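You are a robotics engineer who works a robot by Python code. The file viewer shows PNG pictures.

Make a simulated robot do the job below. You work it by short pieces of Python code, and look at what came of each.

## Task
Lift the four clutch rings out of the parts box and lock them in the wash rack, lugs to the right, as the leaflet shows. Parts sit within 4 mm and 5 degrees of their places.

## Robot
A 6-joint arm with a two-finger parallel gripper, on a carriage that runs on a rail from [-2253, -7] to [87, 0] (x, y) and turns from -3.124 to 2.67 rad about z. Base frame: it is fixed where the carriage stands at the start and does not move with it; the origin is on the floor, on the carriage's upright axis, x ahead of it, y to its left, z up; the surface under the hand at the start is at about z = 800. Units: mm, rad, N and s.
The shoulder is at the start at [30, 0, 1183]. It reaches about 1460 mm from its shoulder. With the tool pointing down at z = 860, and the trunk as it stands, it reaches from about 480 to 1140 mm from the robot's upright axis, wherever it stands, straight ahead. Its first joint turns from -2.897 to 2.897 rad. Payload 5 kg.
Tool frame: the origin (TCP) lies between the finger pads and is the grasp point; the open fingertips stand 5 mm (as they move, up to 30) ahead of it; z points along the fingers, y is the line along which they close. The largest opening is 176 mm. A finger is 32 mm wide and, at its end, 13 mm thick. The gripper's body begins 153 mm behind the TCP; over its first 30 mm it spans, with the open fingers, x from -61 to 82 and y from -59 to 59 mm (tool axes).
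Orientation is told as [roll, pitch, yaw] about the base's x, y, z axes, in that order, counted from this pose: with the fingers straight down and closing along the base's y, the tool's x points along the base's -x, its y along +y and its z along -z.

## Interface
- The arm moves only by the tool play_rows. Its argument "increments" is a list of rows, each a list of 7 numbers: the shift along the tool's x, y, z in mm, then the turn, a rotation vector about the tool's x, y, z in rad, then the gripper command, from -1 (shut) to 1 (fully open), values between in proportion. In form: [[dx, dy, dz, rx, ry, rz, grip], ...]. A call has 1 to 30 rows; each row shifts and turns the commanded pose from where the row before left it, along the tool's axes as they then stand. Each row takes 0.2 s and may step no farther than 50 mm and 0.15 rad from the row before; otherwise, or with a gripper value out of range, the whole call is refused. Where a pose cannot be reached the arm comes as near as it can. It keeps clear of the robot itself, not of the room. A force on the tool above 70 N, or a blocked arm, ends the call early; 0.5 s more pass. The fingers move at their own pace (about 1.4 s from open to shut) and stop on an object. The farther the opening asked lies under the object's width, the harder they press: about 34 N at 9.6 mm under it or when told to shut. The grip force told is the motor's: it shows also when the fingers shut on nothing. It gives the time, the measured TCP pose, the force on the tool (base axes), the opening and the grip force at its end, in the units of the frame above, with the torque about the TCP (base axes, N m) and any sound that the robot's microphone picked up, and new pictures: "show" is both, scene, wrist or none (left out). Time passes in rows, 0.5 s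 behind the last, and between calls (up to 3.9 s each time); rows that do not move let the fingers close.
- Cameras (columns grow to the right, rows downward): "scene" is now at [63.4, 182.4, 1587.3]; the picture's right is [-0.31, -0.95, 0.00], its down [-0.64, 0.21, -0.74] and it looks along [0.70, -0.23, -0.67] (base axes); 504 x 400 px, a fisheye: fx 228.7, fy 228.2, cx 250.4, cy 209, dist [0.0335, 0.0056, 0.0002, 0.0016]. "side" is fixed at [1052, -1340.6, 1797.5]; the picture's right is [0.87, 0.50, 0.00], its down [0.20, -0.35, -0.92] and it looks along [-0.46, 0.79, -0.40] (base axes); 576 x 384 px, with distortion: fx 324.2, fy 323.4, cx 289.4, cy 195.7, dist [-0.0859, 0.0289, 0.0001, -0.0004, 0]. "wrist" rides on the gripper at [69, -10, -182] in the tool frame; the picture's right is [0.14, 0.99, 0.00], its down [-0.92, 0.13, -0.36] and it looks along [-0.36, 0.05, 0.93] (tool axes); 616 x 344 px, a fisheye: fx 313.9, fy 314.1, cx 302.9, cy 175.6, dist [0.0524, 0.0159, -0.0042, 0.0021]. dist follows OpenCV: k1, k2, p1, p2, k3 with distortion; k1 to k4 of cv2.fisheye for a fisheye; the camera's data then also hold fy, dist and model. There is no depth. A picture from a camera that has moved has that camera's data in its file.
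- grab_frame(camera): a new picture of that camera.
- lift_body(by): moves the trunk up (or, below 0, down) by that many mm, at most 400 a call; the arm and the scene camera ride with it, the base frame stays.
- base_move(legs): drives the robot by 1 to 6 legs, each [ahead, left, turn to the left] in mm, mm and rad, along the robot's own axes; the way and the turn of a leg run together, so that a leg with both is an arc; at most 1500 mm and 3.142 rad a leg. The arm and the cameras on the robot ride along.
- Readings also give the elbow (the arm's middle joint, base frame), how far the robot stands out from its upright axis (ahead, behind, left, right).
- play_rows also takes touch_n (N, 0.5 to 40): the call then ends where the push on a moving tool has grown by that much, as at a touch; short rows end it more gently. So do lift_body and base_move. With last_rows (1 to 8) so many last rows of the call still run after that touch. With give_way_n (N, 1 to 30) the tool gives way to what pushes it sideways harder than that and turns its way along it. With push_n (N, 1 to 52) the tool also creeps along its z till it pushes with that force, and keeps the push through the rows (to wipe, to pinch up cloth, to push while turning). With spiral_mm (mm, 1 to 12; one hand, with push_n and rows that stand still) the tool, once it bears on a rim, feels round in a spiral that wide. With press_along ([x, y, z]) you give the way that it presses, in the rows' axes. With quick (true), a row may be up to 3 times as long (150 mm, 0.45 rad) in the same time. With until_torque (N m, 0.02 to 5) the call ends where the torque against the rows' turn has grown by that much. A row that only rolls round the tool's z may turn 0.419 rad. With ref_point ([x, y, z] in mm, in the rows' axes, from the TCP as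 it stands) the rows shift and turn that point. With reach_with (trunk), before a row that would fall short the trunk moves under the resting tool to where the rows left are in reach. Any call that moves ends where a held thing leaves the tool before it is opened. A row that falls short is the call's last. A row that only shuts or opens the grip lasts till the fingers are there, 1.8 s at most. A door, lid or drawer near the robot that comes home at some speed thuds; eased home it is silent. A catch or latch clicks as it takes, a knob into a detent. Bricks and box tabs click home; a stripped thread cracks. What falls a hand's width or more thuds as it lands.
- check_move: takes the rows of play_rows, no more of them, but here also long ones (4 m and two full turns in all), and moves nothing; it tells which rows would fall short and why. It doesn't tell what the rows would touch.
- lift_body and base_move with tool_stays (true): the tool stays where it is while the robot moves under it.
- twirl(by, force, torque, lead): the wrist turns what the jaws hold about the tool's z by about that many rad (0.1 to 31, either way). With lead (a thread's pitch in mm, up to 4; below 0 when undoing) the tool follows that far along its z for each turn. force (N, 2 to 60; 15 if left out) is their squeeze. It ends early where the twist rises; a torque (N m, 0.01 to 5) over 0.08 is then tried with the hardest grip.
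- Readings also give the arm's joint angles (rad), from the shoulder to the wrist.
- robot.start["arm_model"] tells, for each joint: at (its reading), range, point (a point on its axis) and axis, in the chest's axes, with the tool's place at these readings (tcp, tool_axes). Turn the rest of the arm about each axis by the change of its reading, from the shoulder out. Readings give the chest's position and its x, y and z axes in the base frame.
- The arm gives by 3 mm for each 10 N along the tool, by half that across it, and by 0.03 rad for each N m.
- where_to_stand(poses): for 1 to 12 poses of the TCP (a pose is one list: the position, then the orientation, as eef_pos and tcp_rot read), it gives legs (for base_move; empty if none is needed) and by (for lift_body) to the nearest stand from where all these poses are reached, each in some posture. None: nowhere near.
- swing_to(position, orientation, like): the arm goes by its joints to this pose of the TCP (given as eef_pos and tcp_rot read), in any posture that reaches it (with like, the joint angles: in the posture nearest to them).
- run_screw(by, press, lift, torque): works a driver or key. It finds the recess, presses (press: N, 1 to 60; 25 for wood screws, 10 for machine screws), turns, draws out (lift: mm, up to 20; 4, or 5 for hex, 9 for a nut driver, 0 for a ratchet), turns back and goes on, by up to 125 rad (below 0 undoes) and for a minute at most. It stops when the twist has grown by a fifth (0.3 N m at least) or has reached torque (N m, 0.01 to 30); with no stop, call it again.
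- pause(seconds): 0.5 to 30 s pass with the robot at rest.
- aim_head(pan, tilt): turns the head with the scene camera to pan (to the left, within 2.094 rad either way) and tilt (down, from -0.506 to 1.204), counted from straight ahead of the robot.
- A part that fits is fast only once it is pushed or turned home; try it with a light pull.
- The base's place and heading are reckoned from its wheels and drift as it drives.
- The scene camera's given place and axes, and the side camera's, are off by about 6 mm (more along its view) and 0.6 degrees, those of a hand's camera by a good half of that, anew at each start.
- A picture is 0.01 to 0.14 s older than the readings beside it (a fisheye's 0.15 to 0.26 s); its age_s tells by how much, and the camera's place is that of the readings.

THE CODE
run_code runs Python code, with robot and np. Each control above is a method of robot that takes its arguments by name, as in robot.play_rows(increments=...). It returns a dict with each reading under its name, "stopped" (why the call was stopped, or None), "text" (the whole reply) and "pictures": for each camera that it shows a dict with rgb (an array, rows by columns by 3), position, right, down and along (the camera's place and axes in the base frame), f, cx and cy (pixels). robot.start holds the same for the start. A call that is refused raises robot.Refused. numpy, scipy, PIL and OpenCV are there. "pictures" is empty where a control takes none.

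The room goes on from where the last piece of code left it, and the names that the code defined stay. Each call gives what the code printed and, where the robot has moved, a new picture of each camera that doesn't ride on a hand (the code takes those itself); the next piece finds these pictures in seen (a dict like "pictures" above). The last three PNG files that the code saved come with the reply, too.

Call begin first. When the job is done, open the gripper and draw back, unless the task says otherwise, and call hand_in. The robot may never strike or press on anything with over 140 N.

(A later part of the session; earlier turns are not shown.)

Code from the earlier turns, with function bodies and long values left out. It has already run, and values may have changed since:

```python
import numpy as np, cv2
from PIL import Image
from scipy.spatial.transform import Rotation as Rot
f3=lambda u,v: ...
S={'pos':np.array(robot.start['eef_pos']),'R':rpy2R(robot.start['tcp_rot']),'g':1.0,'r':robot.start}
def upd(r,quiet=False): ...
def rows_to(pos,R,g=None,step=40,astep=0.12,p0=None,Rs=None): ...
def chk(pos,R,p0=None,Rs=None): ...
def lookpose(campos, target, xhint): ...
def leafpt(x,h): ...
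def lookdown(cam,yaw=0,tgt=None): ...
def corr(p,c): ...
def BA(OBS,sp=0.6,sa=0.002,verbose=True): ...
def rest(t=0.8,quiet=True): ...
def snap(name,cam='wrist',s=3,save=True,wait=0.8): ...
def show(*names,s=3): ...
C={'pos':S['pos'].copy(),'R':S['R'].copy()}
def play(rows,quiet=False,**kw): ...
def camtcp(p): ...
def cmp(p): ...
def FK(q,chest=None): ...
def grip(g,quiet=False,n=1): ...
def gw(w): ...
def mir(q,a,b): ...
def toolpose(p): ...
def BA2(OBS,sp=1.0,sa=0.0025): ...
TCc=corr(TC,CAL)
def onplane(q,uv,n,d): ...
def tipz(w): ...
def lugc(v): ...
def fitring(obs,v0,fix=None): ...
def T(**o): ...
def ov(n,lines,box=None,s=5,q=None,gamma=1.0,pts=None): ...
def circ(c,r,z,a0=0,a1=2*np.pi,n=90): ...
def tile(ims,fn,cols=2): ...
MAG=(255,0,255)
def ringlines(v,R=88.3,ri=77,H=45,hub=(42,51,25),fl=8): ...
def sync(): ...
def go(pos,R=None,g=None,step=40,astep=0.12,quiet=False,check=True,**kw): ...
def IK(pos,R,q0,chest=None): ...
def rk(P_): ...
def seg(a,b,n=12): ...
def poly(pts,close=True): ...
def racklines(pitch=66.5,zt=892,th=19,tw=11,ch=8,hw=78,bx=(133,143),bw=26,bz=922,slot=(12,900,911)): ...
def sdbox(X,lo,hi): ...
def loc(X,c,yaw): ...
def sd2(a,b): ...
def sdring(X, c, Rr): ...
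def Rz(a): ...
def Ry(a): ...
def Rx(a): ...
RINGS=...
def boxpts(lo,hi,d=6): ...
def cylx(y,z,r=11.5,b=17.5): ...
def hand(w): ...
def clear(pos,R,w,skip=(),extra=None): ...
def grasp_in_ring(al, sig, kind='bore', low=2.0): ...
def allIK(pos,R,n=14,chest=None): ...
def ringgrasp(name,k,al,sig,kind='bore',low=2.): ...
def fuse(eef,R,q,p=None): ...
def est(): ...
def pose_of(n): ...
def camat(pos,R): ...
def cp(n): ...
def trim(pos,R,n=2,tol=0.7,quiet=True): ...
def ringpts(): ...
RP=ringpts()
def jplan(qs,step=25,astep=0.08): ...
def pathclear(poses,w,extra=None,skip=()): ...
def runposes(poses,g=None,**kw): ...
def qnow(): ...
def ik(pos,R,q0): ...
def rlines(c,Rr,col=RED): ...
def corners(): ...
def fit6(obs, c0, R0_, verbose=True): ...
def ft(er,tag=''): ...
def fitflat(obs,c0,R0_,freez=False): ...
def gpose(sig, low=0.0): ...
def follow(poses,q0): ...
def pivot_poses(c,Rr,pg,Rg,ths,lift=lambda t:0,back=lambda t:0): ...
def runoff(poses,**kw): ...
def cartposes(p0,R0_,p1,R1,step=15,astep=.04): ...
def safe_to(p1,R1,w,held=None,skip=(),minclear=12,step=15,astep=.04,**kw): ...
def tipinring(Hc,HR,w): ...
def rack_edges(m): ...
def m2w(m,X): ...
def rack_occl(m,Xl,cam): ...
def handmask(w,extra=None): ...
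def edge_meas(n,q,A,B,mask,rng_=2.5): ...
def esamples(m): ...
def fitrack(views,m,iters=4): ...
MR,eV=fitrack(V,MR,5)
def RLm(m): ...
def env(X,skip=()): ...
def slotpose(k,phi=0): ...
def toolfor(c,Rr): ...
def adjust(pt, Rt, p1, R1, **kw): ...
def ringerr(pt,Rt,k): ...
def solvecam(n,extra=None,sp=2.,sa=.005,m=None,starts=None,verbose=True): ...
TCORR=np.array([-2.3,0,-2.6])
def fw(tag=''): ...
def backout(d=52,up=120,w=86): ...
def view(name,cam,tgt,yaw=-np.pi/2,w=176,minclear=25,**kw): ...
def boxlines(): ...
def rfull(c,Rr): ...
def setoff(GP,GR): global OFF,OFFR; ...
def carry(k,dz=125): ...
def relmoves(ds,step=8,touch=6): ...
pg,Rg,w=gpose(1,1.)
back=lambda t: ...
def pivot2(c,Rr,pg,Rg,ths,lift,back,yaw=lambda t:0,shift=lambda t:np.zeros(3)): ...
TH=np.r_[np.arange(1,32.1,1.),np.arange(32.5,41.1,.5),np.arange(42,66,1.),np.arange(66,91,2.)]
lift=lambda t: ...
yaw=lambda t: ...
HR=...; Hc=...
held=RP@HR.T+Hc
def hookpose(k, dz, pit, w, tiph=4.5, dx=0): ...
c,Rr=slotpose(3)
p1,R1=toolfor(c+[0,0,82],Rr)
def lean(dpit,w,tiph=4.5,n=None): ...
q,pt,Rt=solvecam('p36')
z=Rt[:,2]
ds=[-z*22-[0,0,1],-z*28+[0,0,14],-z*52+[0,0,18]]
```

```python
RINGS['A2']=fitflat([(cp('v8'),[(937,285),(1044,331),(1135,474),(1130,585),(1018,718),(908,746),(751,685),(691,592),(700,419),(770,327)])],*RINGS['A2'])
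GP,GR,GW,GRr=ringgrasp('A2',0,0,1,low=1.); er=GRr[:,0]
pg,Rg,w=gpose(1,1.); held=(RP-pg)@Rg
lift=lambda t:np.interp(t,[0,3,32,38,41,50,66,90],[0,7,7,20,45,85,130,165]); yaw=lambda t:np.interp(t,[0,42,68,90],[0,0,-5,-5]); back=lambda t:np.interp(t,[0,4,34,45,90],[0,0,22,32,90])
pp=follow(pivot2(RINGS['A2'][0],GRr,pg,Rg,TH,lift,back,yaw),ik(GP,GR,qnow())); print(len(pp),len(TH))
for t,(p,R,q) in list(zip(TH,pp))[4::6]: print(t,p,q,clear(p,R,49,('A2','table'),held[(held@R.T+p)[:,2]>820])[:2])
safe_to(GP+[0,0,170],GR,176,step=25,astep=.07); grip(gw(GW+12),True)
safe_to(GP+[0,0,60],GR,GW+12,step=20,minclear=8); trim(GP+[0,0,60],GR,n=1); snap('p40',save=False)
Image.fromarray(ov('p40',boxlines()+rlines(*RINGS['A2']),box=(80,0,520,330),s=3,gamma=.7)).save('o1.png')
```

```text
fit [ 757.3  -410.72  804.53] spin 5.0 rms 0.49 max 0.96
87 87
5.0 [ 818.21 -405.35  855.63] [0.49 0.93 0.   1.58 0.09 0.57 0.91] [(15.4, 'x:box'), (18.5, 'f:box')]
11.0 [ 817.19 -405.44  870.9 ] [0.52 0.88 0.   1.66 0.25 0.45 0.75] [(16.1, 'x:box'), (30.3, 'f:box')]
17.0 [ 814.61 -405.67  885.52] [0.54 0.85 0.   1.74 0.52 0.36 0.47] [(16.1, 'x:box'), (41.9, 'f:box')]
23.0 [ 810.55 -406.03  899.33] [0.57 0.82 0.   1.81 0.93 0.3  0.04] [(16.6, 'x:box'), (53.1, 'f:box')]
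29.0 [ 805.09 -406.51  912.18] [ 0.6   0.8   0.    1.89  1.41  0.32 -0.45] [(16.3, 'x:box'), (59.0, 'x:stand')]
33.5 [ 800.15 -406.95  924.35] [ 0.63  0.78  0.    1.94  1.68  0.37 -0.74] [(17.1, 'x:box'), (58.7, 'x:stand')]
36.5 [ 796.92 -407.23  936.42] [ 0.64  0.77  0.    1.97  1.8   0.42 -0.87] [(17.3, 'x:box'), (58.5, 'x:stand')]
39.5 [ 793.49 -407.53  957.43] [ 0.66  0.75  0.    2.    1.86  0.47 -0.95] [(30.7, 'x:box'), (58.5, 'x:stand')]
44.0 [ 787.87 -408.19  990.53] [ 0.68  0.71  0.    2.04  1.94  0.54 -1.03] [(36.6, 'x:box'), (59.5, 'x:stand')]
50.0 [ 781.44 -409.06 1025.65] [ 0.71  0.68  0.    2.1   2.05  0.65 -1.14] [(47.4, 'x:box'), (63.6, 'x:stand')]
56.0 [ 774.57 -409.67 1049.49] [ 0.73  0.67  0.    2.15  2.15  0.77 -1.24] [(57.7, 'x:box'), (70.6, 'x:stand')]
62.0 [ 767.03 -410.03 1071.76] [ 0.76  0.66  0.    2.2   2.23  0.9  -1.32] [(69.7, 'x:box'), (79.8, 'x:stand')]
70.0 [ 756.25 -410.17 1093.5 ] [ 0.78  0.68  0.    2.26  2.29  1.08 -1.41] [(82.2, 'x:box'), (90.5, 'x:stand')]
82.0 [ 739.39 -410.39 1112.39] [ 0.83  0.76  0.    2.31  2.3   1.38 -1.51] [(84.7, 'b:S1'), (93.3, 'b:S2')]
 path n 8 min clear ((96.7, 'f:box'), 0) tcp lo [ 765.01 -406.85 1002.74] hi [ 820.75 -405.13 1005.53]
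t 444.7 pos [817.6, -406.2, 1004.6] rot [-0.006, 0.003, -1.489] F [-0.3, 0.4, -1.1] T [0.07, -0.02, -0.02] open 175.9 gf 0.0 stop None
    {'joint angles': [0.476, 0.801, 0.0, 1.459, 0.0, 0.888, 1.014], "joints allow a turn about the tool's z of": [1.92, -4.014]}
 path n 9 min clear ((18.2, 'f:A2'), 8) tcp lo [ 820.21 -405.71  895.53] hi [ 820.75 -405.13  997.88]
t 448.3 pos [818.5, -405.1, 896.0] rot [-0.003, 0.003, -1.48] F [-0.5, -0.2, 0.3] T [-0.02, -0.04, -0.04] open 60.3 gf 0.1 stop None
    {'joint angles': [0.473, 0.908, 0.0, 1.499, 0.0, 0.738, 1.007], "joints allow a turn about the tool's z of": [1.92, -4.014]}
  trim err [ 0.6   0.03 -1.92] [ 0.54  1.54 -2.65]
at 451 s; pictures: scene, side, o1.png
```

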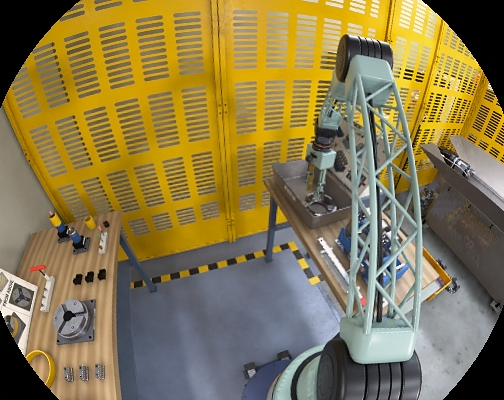

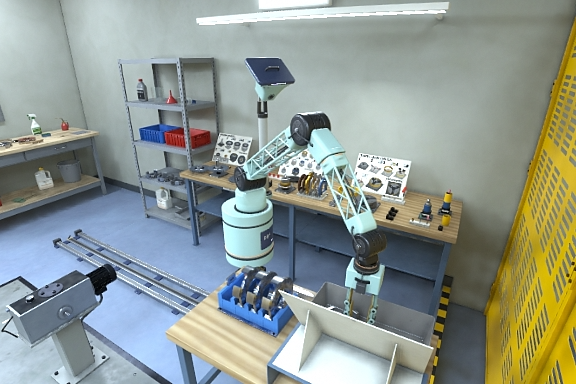

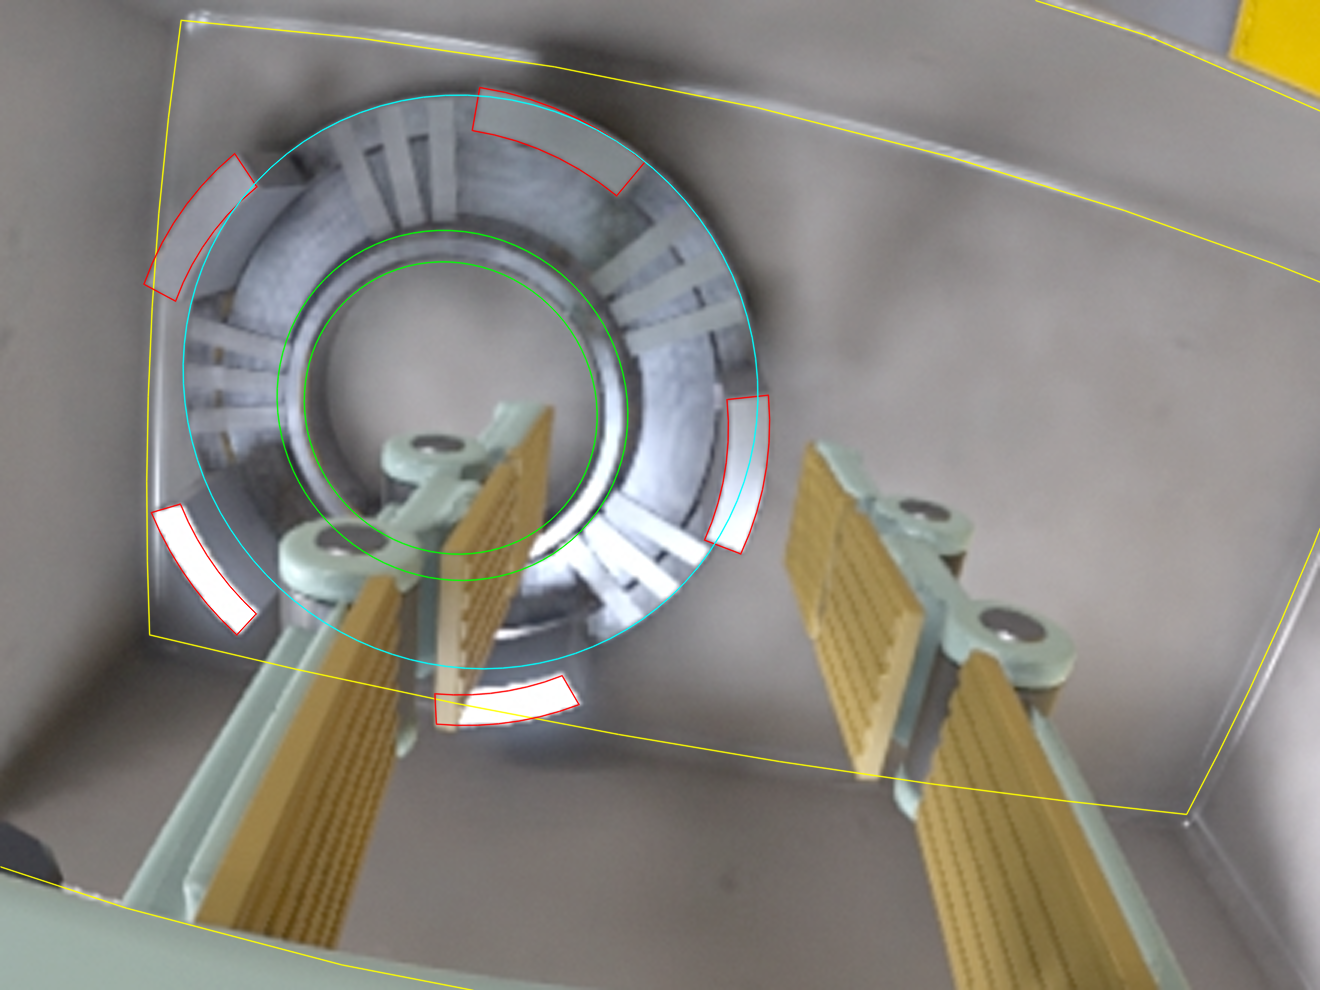

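```python
back=lambda t:np.interp(t,[0,6,34,45,90],[0,0,16,28,90])
r=go(C['pos']-[0,0,53],step=5,touch_n=5,quiet=True); rest(.6); fw(); assert not r['stopped']
for i in range(12):
    go(C['pos']-[0,0,1.0],step=.5,quiet=True,check=False); rest(.5); fw('%.1f'%C['pos'][2])
    if S['r']['mean force'][2]>1.2: break
go(C['pos']+[0,0,1.2],step=1,quiet=True,check=False); rest(.6); fw(); print(GP)
setoff(GP,GR)
grip(-1,True); rest(.6); ft(er,'closed')
pp=follow(pivot2(RINGS['A2'][0],GRr,pg,Rg,TH,lift,back,yaw),qnow())
runoff(pp[:10]); rest(.6); ft(er,'10deg')
runoff(pp[10:21]); rest(.6); ft(er,'21deg')
runoff(pp[21:32]); rest(.6); ft(er,'32deg'); snap('p42',wait=0)
```

```text
pos [ 820.67 -406.27  841.62] F [0.23, -0.1, -0.27] T [-0.01, 0.02, 0.0] open 60.3 
842.3 pos [ 820.62 -406.27  841.42] F [-0.07, 0.14, 0.0] T [-0.01, 0.02, 0.01] open 60.3 
841.3 pos [ 820.76 -406.06  839.88] F [0.36, -0.3, 0.26] T [0.06, 0.03, 0.01] open 60.3 
840.3 pos [ 820.91 -405.96  839.83] F [0.0, 0.04, 0.1] T [0.0, 0.01, 0.04] open 60.3 
839.3 pos [ 821.15 -406.23  837.09] F [-0.07, -0.38, 0.06] T [-0.03, -0.01, 0.0] open 60.3 
838.3 pos [ 820.79 -406.07  836.05] F [0.14, 0.12, -0.2] T [-0.05, -0.01, -0.05] open 60.3 
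837.3 pos [ 821.44 -405.93  836.35] F [-0.03, 0.02, -0.17] T [0.0, 0.0, 0.0] open 60.3 
836.3 pos [ 820.99 -405.3   835.46] F [-0.2, -0.09, -0.13] T [0.01, 0.01, 0.03] open 60.3 
835.3 pos [ 820.22 -404.3   834.57] F [-0.74, -0.01, 2.51] T [-0.03, -0.05, 0.01] open 60.3 
 pos [ 819.29 -404.97  834.85] F [-0.11, 0.28, -0.26] T [-0.01, 0.0, -0.03] open 60.3 
[ 820.75 -405.13  835.53]
OFF [ 0.81 -1.4   0.93] [ 1.51 -4.2  -7.95]
closed z 834.6 Fr 3.8 Ft 0.3 Fz 0.5 Tr -0.22 Tt 0.15 Tz -0.12 open 48.7 
t 468.0 pos [815.2, -407.5, 863.9] rot [0.179, -0.001, -1.488] F [-1.7, -0.9, -12.9] T [-0.02, -0.09, 0.12] open 48.7 gf 32.8 stop None
    {'joint angles': [0.517, 0.89, 0.0, 1.655, 0.232, 0.457, 0.77], "joints allow a turn about the tool's z of": [2.094, -3.665]}
10deg z 865.4 Fr -0.8 Ft -0.5 Fz -12.8 Tr -0.01 Tt -0.17 Tz 0.07 open 48.7 
t 471.3 pos [809.3, -408.8, 889.5] rot [0.362, 0.004, -1.49] F [0.0, -0.5, -12.3] T [0.04, -0.17, 0.02] open 48.7 gf 33.5 stop None
    {'joint angles': [0.564, 0.831, 0.0, 1.791, 0.775, 0.312, 0.208], "joints allow a turn about the tool's z of": [2.793, -3.142]}
21deg z 891.1 Fr -0.9 Ft 0.3 Fz -12.8 Tr 0.00 Tt -0.31 Tz -0.02 open 48.7 
t 474.6 pos [797.0, -409.8, 913.3] rot [0.552, -0.004, -1.485] F [1.6, 0.1, -10.2] T [-0.11, 0.21, 0.06] open 48.7 gf 33.2 stop None
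    {'joint angles': [0.62, 0.792, 0.0, 1.925, 1.613, 0.346, -0.675], "joints allow a turn about the tool's z of": [3.665, -2.269]}
32deg z 914.6 Fr 0.1 Ft -0.7 Fz -11.0 Tr -0.13 Tt 0.02 Tz 0.05 open 48.7
at 475 s; pictures: scene, side, p42.png
```

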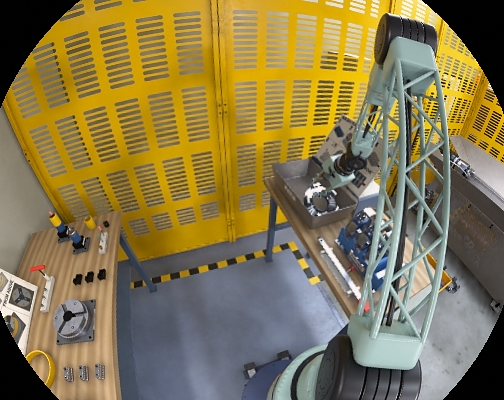

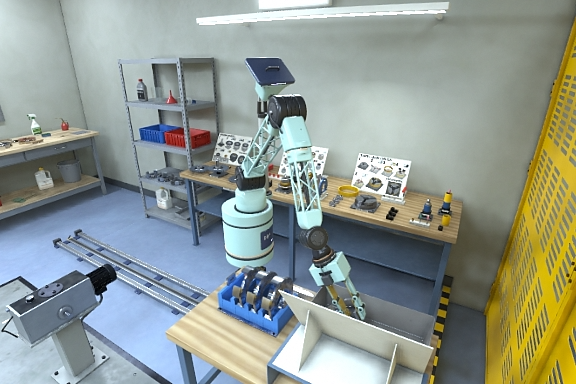

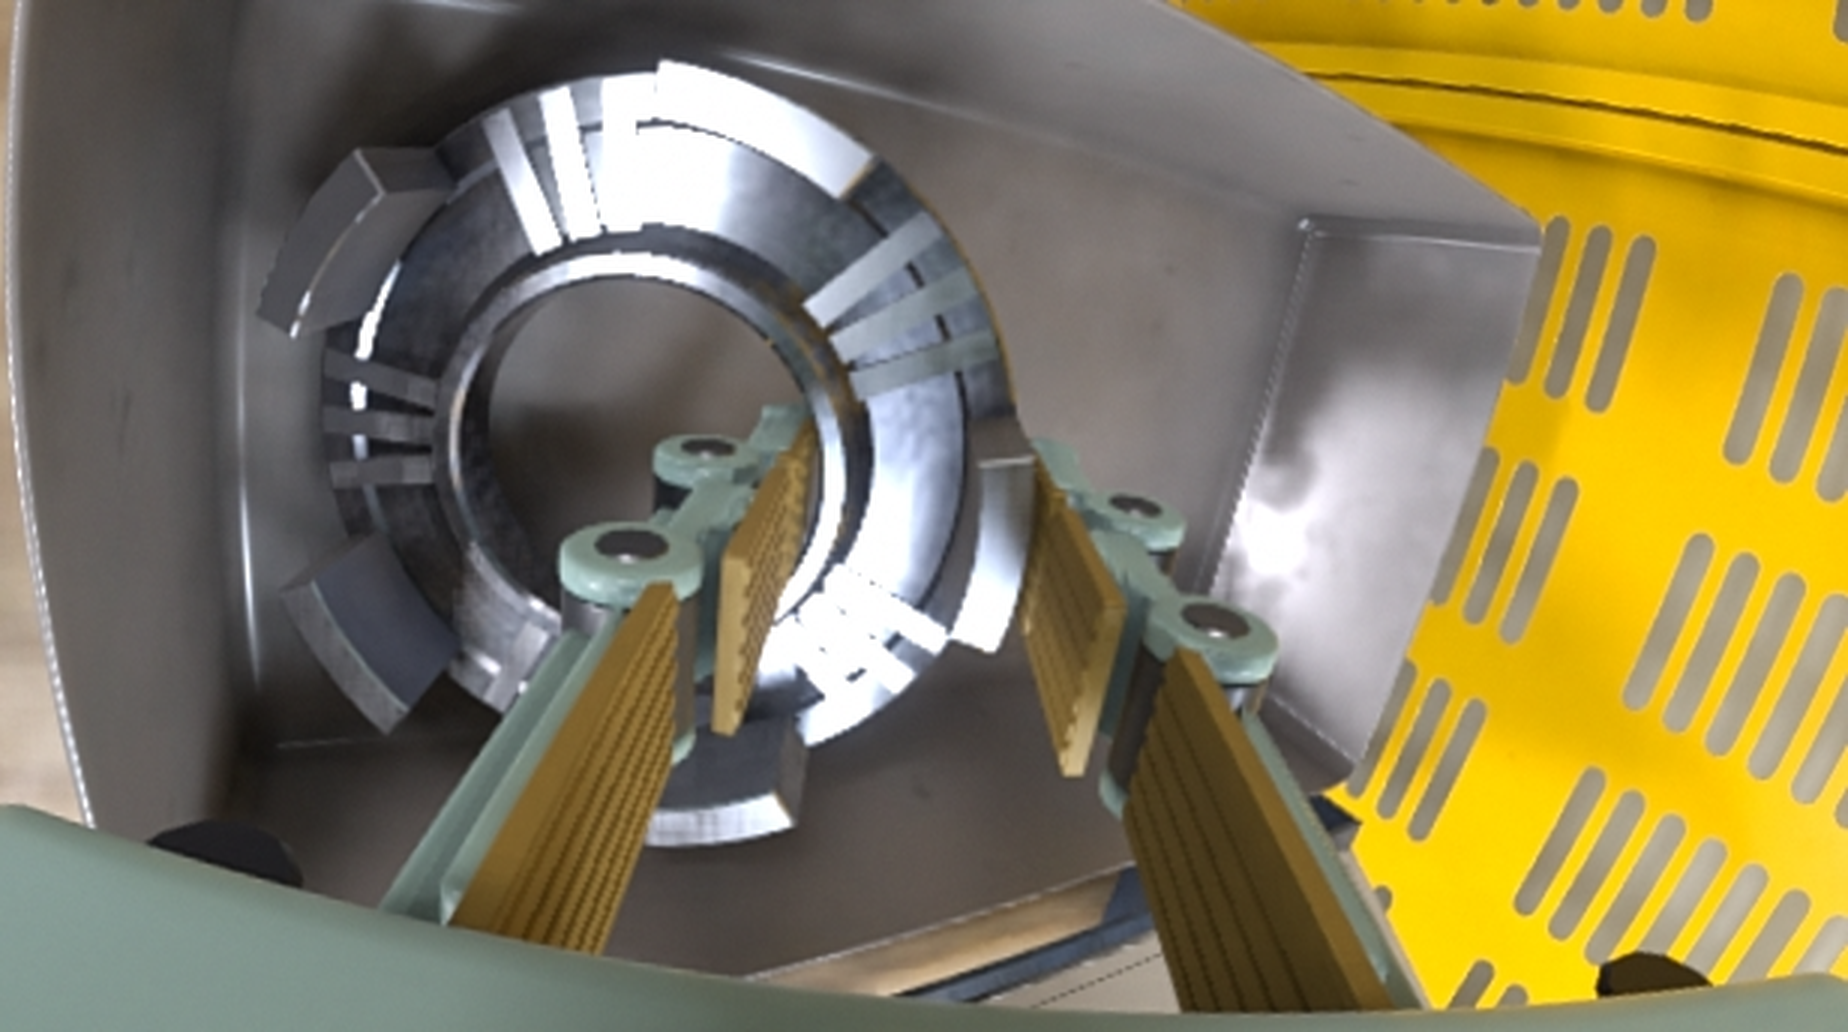

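```python
runoff(pp[32:50]); rest(.6); ft(er)
```

```text
t 479.9 pos [786.8, -410.4, 972.1] rot [0.716, -0.003, -1.49] F [0.2, 0.0, -19.0] T [0.07, -0.67, 0.02] open 49.0 gf 33.6 stop None
    {'joint angles': [0.674, 0.724, 0.0, 2.019, 1.895, 0.496, -0.983], "joints allow a turn about the tool's z of": [4.014, -1.92]}
 z 973.3 Fr -0.2 Ft 0.2 Fz -19.8 Tr -0.02 Tt -0.60 Tz 0.04 open 49.0
at 480 s; pictures: scene, side
```

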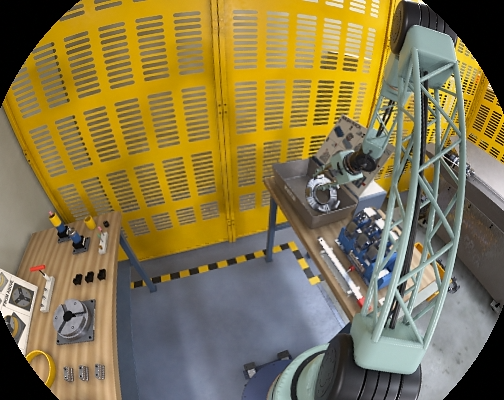

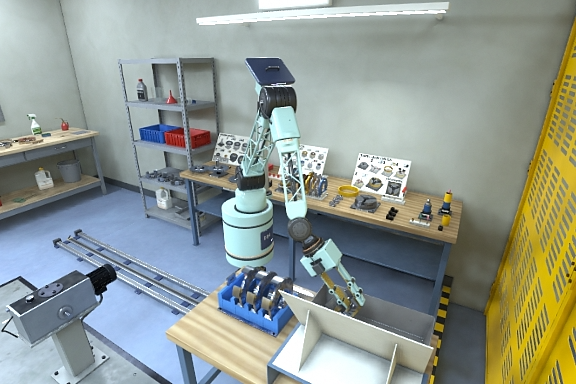

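```python
runoff(pp[50:]); rest(.6); ft(er)
RINGS.pop('A2'); carry(4); snap('w1',wait=0)
```

```text
t 489.6 pos [730.0, -413.2, 1120.0] rot [1.574, 0.001, -1.578] F [-0.3, 0.1, -21.4] T [0.05, 0.41, 0.1] open 49.0 gf 33.5 stop None
    {'joint angles': [0.841, 0.826, 0.0, 2.325, 2.307, 1.58, -1.574], "joints allow a turn about the tool's z of": [4.538, -1.396]}
 z 1121.7 Fr 0.0 Ft -0.1 Fz -19.7 Tr 0.07 Tt 0.53 Tz -0.02 open 49.0 
 path n 9 min clear ((69.8, 'b:S2'), 0) tcp lo [ 709.58 -444.41 1126.57] hi [ 728.17 -414.13 1190.  ]
t 492.4 pos [707.7, -443.9, 1188.8] rot [1.575, -0.002, -1.571] F [-0.2, -0.4, -19.7] T [-0.02, 0.46, -0.11] open 49.0 gf 33.9 stop None
    {'joint angles': [0.911, 0.705, 0.0, 2.306, 2.227, 1.494, -1.47], "joints allow a turn about the tool's z of": [4.363, -1.396]}
 path n 24 min clear ((42.4, 'x:S2'), 16) tcp lo [ 291.89 -477.9  1189.72] hi [ 698.46 -443.58 1190.  ]
t 497.7 pos [293.2, -480.3, 1191.2] rot [1.567, 0.002, -1.568] F [0.2, 0.4, -19.8] T [-0.02, 0.51, -0.01] open 49.0 gf 33.2 stop None
    {'joint angles': [1.716, 0.672, 0.0, 2.466, 1.422, 1.567, -1.567], "joints allow a turn about the tool's z of": [4.538, -1.396]}
 path n 10 min clear ((24.1, 'x:S3'), 4) tcp lo [ 291.89 -479.17 1096.69] hi [ 293.5  -477.9  1186.25]
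t 500.1 pos [292.4, -477.6, 1095.7] rot [1.567, 0.002, -1.568] F [-0.7, -1.1, -20.3] T [-0.01, 0.49, -0.01] open 49.0 gf 34.1 stop None
    {'joint angles': [1.717, 0.871, 0.0, 2.454, 1.422, 1.541, -1.751], "joints allow a turn about the tool's z of": [4.712, -1.222]}
t 500.9 pos [292.6, -478.1, 1095.5] rot [1.571, 0.006, -1.566] F [0.4, 0.0, -19.3] T [0.0, 0.47, 0.05] open 49.0 gf 33.9 stop None
    {'mean force': [0.06, 0.18, -19.61], 'joint angles': [1.717, 0.873, 0.0, 2.452, 1.422, 1.545, -1.747]}
at 501 s; pictures: scene, side, w1.png
```

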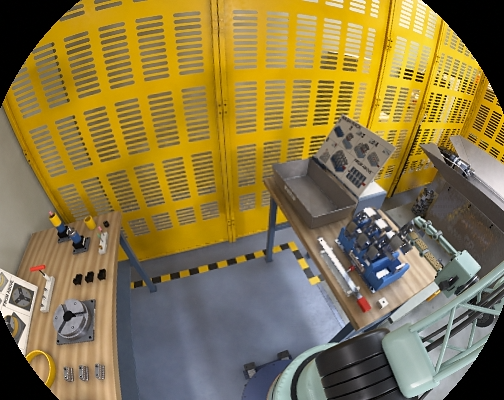

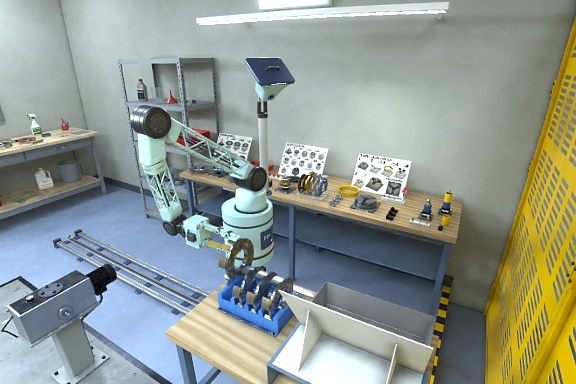

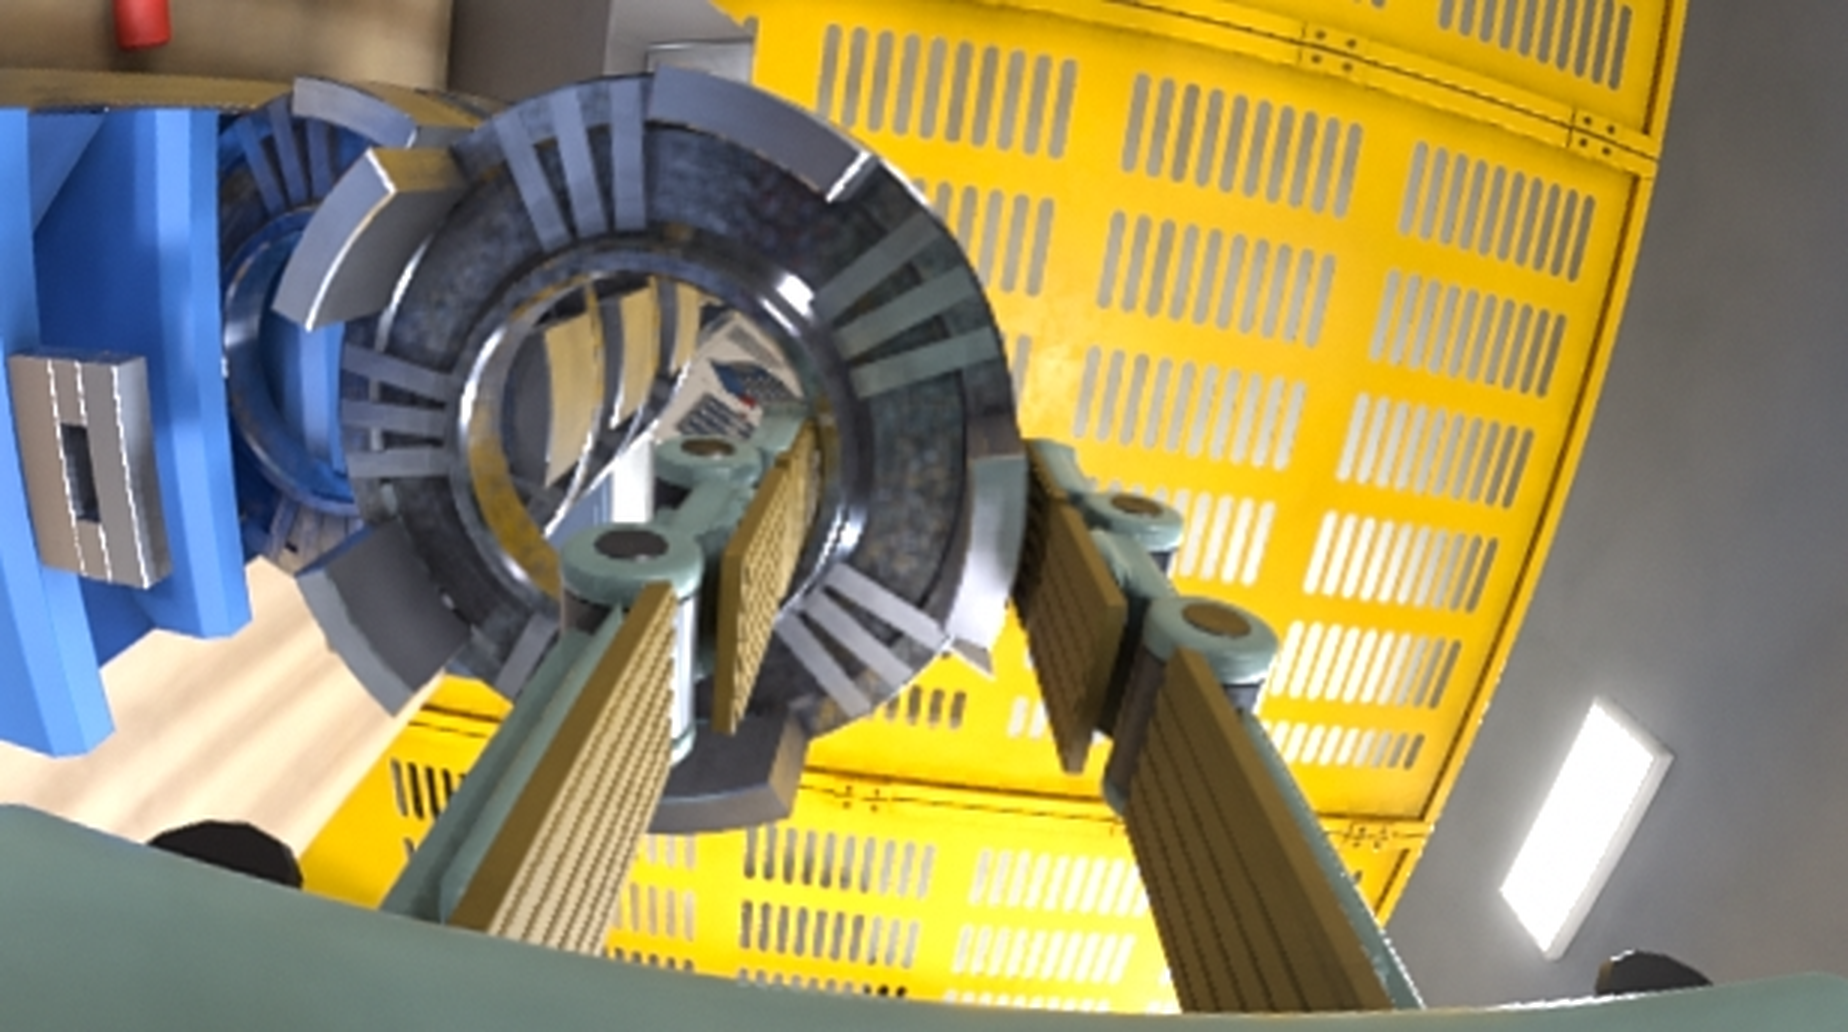

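```python
L=[(660,67),(868,153),(648,120),(372,150),(274,312),(393,190),(308,328),(296,577),(393,714),(325,567),(412,692),(787,817),(770,784),(1025,457),(990,650),(972,459),(948,638)]
Hc,HR=fit6([(TCc,L)],-Rg.T@pg,Rg.T); held=RP@HR.T+Hc
c,Rr=slotpose(4); q,pt,Rt=solvecam('w1',held); ringerr(pt,Rt,4)
```

```text
fit d [-0.01 -0.54  8.23] rot(ring axes) deg [-0.02 -2.7  -0.09] rms 0.79 max 1.95
w1 score 89 n 106 med 0.19 tool corr [-2.9   1.04 -2.73] [-1.96  0.39 -2.86]
ring centre err [  6.48   1.41 121.25] rot deg [ 0.21 -2.7  -0.06]
at 501 s; pictures: none, as the robot has not moved
```

```python
print(tipinring(Hc,HR,49)); print(tipinring(Hc,HR,72))
a=ov('w1',rlines(Hc,HR),box=[60,0,420,300],s=4,q=TCc); Image.fromarray(a).save('o.png')
print(pg,Rg)
for tiph in(7,8,9):
  for pit,w in((0,49),(0,62),(5,62),(10,62),(12,66),(14,70),(16,70),(16,74),(18,72),(20,76)):
    p_,R_=hookpose(4,0,pit,w,tiph); print(tiph,pit,w,clear(p_,R_,w))
for dz in(82,50,40,35,30,25,20,15,10):
    p_,R_=toolfor(c+[0,0,dz],Rr); print(dz,clear(p_,R_,49,extra=held))
```

```text
[[ 40.14 -15.93   7.34]
 [ 40.09  16.07   7.35]
 [ 89.08 -15.86   5.03]
 [ 89.04  16.14   5.04]]
[[ 28.69 -15.95   8.59]
 [ 28.64  16.05   8.61]
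 [100.61 -15.84   5.2 ]
 [100.56  16.16   5.21]]
[63.69  0.   31.  ] [[ 0.  1. -0.]
 [ 1. -0. -0.]
 [-0.  0. -1.]]
7 0 49 [(-1.3, 'f:brk'), (31.7, 'f:S3'), (32.8, 'f:rack'), (85.8, 'f:vee')]
7 0 62 [(-1.3, 'f:brk'), (32.8, 'f:rack'), (34.5, 'f:S3'), (85.8, 'f:vee')]
7 5 62 [(0.7, 'f:brk'), (29.1, 'f:S3'), (35.7, 'f:rack'), (89.6, 'f:vee')]
7 10 62 [(3.8, 'f:brk'), (23.6, 'f:S3'), (38.8, 'f:rack'), (90.2, 'f:S2')]
7 12 66 [(5.0, 'f:brk'), (22.8, 'f:S3'), (40.0, 'f:rack'), (87.8, 'f:S2')]
7 14 70 [(6.2, 'f:brk'), (22.4, 'f:S3'), (41.2, 'f:rack'), (85.3, 'f:S2')]
7 16 70 [(7.3, 'f:brk'), (20.1, 'f:S3'), (42.3, 'f:rack'), (82.6, 'f:S2')]
7 16 74 [(7.3, 'f:brk'), (22.6, 'f:S3'), (42.3, 'f:rack'), (82.6, 'f:S2')]
7 18 72 [(8.5, 'f:brk'), (19.1, 'f:S3'), (43.5, 'f:rack'), (79.9, 'f:S2')]
7 20 76 [(9.8, 'f:brk'), (19.8, 'f:S3'), (44.1, 'f:rack'), (77.0, 'f:S2')]
8 0 49 [(-1.3, 'f:brk'), (32.7, 'f:S3'), (32.8, 'f:rack'), (85.8, 'f:vee')]
8 0 62 [(-1.3, 'f:brk'), (32.8, 'f:rack'), (35.4, 'f:S3'), (85.8, 'f:vee')]
8 5 62 [(0.8, 'f:brk'), (30.0, 'f:S3'), (35.8, 'f:rack'), (89.6, 'f:vee')]
8 10 62 [(4.0, 'f:brk'), (24.6, 'f:S3'), (39.0, 'f:rack'), (91.2, 'f:S2')]
8 12 66 [(5.2, 'f:brk'), (23.7, 'f:S3'), (40.2, 'f:rack'), (88.8, 'f:S2')]
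8 14 70 [(6.4, 'f:brk'), (23.3, 'f:S3'), (41.4, 'f:rack'), (86.3, 'f:S2')]
8 16 70 [(7.6, 'f:brk'), (21.0, 'f:S3'), (42.6, 'f:rack'), (83.6, 'f:S2')]
8 16 74 [(7.6, 'f:brk'), (23.4, 'f:S3'), (42.6, 'f:rack'), (83.6, 'f:S2')]
8 18 72 [(8.8, 'f:brk'), (19.9, 'f:S3'), (43.8, 'f:rack'), (80.9, 'f:S2')]
8 20 76 [(10.1, 'f:brk'), (20.5, 'f:S3'), (44.5, 'f:rack'), (78.0, 'f:S2')]
9 0 49 [(-2.0, 'f:brk'), (32.8, 'f:rack'), (33.7, 'f:S3'), (85.8, 'f:vee')]
9 0 62 [(-2.0, 'f:brk'), (32.8, 'f:rack'), (36.4, 'f:S3'), (85.8, 'f:vee')]
9 5 62 [(0.9, 'f:brk'), (31.0, 'f:S3'), (35.9, 'f:rack'), (89.7, 'f:vee')]
9 10 62 [(4.1, 'f:brk'), (25.5, 'f:S3'), (39.1, 'f:rack'), (92.0, 'f:vee')]
9 12 66 [(5.4, 'f:brk'), (24.6, 'f:S3'), (40.4, 'f:rack'), (89.8, 'f:S2')]
9 14 70 [(6.6, 'f:brk'), (24.1, 'f:S3'), (41.6, 'f:rack'), (87.3, 'f:S2')]
9 16 70 [(7.9, 'f:brk'), (21.8, 'f:S3'), (42.9, 'f:rack'), (84.6, 'f:S2')]
9 16 74 [(7.9, 'f:brk'), (24.1, 'f:S3'), (42.9, 'f:rack'), (84.6, 'f:S2')]
9 18 72 [(9.1, 'f:brk'), (20.7, 'f:S3'), (44.1, 'f:rack'), (81.9, 'f:S2')]
9 20 76 [(10.4, 'f:brk'), (21.2, 'f:S3'), (44.8, 'f:rack'), (79.0, 'f:S2')]
82 [(8.5, 'x:brk'), (15.1, 'x:rack'), (24.6, 'x:S3'), (38.9, 'f:S3')]
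50 [(1.5, 'x:rack'), (8.5, 'x:brk'), (24.6, 'x:S3'), (32.1, 'f:S3')]
40 [(1.5, 'x:rack'), (9.6, 'x:brk'), (24.6, 'x:S3'), (31.9, 'x:vee')]
35 [(1.5, 'x:rack'), (12.7, 'x:brk'), (24.6, 'x:S3'), (28.3, 'x:vee')]
30 [(1.5, 'x:rack'), (16.8, 'x:brk'), (24.6, 'x:S3'), (24.8, 'x:vee')]
25 [(1.5, 'x:rack'), (20.6, 'x:brk'), (21.2, 'x:vee'), (24.6, 'x:S3')]
20 [(1.5, 'x:rack'), (17.7, 'x:vee'), (20.2, 'f:brk'), (24.6, 'x:S3')]
15 [(1.5, 'x:rack'), (14.2, 'x:vee'), (15.2, 'f:brk'), (24.6, 'x:S3')]
10 [(1.5, 'x:rack'), (10.2, 'f:brk'), (10.6, 'x:vee'), (24.6, 'x:S3')]
at 501 s; pictures: o.png
```

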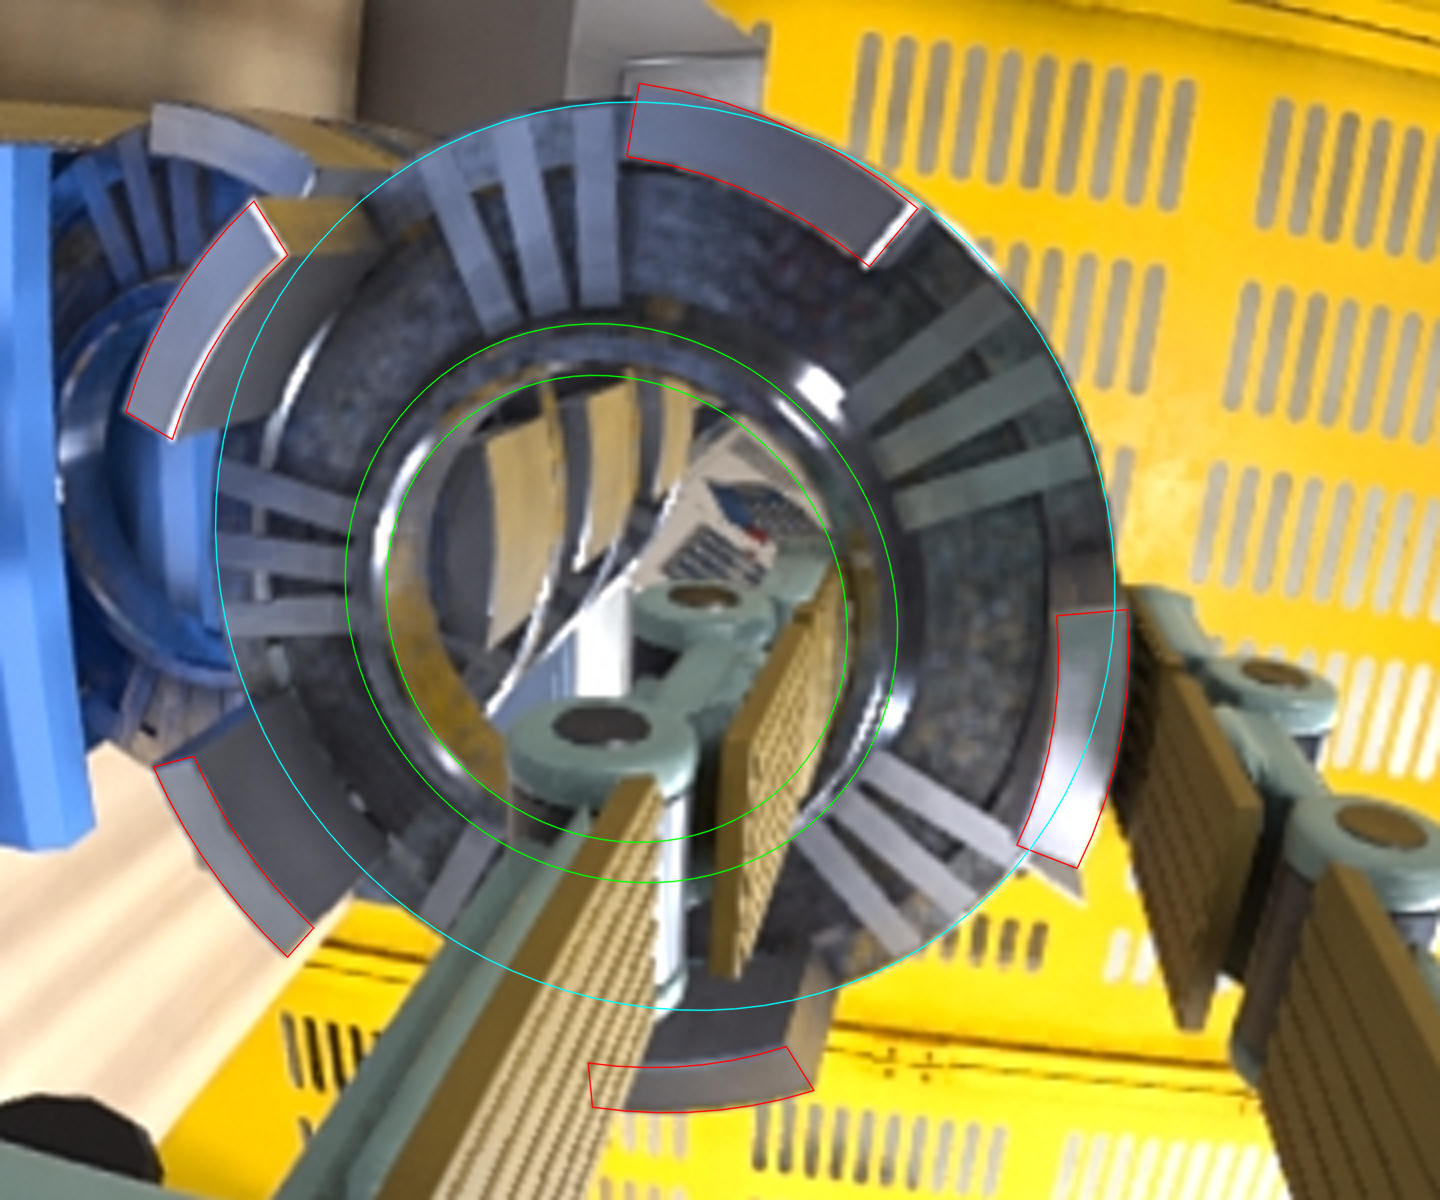

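```python
adjust(pt,Rt,*toolfor(c+[0,0,82],Rr),step=8,astep=.02); snap('w2',wait=1.0); fw()
q,pt,Rt=solvecam('w2',held); ringerr(pt,Rt,4)
```

```text
t 502.3 pos [289.1, -480.4, 1058.3] rot [1.527, 0.002, -1.569] F [0.0, 0.3, -21.0] T [0.02, 0.4, 0.02] open 49.0 gf 33.4 stop None
    {'joint angles': [1.724, 0.92, 0.0, 2.438, 1.428, 1.496, -1.785], "joints allow a turn about the tool's z of": [4.712, -1.222]}
 pos [ 289.7  -479.58 1059.07] F [-0.2, -0.19, -19.51] T [-0.03, 0.49, 0.0] open 49.0 
w2 score 40 n 54 med 0.24 tool corr [-1.67  0.84 -3.34] [-2.27 -1.75 -5.37]
ring centre err [ 1.35 -1.29 81.42] rot deg [-0.11 -0.09 -0.22]
at 503 s; pictures: scene, side, w2.png
```

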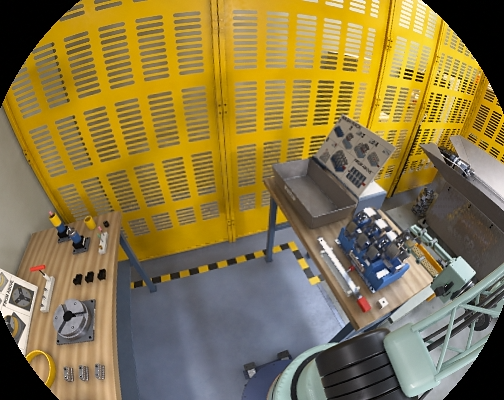

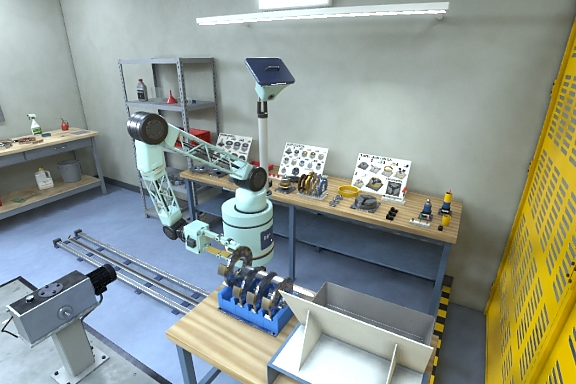

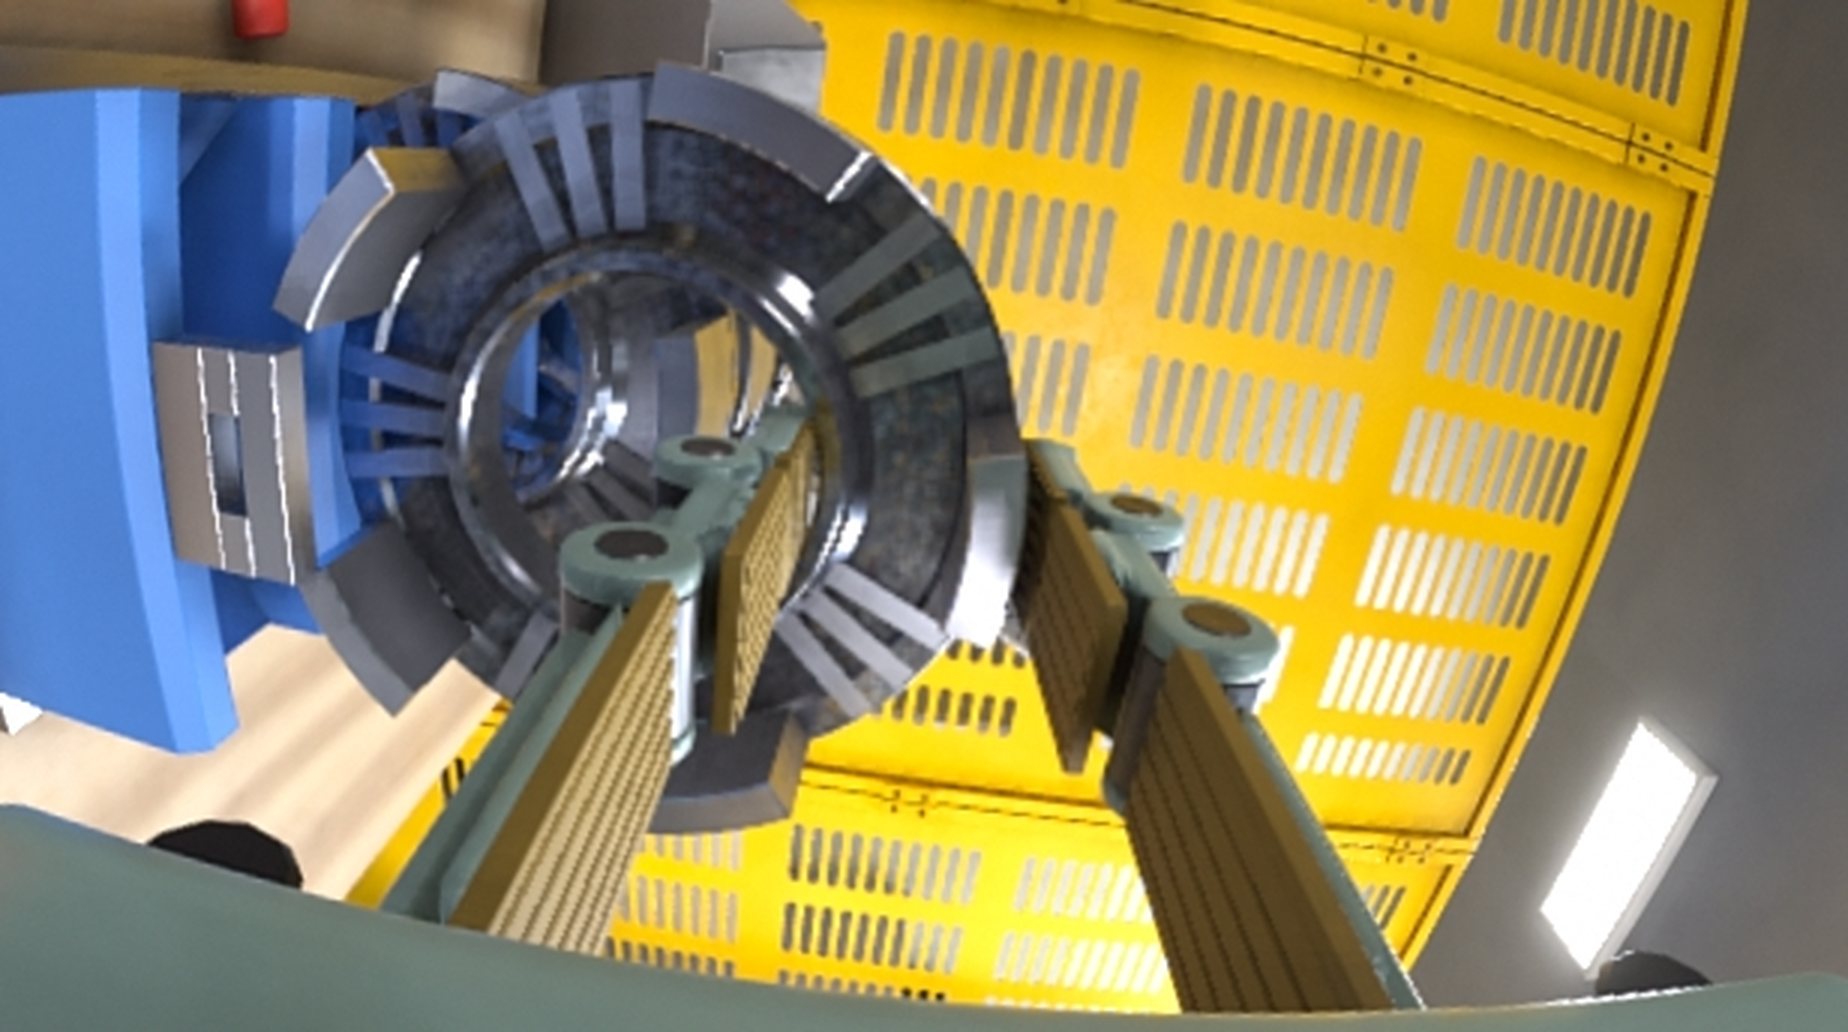

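```python
r=go(C['pos']+[-1.0,1.4,-6],step=4,touch_n=8,quiet=True); rest(.5); fw()
for i in range(5):
    r=go(C['pos']+[0,0,-10],step=4,touch_n=8,quiet=True); rest(.5); fw()
    if r['stopped']: break
snap('w3',wait=.5); q,pt,Rt=solvecam('w3',held); ringerr(pt,Rt,4); p_,R_=est(); ringerr(p_+TCORR,R_,4)
```

```text
pos [ 287.14 -478.92 1054.74] F [-0.21, 0.25, -19.64] T [0.04, 0.48, 0.02] open 49.0 
 pos [ 287.01 -477.17 1043.4 ] F [0.28, -0.09, -19.45] T [0.01, 0.47, -0.02] open 49.0 
 pos [ 286.87 -478.35 1033.53] F [0.58, 0.2, -19.84] T [-0.01, 0.42, 0.02] open 49.0 
 pos [ 286.63 -477.25 1023.81] F [0.21, 0.28, -19.22] T [-0.09, 0.07, 0.11] open 49.0 
 pos [ 286.82 -477.11 1014.16] F [0.85, -0.14, -19.59] T [-0.05, 0.46, 0.02] open 49.0 
 pos [ 286.91 -478.14 1003.12] F [0.4, -0.22, -19.4] T [-0.06, 0.45, 0.01] open 49.0 
w3 score 37 n 46 med 0.24 tool corr [-1.06  0.56 -1.69] [-0.79  1.77 -2.02]
ring centre err [-1.31  0.23 27.18] rot deg [-0.02 -0.09 -0.06]
ring centre err [-1.88  0.03 26.08] rot deg [ 0.08 -0.23  0.1 ]
at 514 s; pictures: scene, side, w3.png
```

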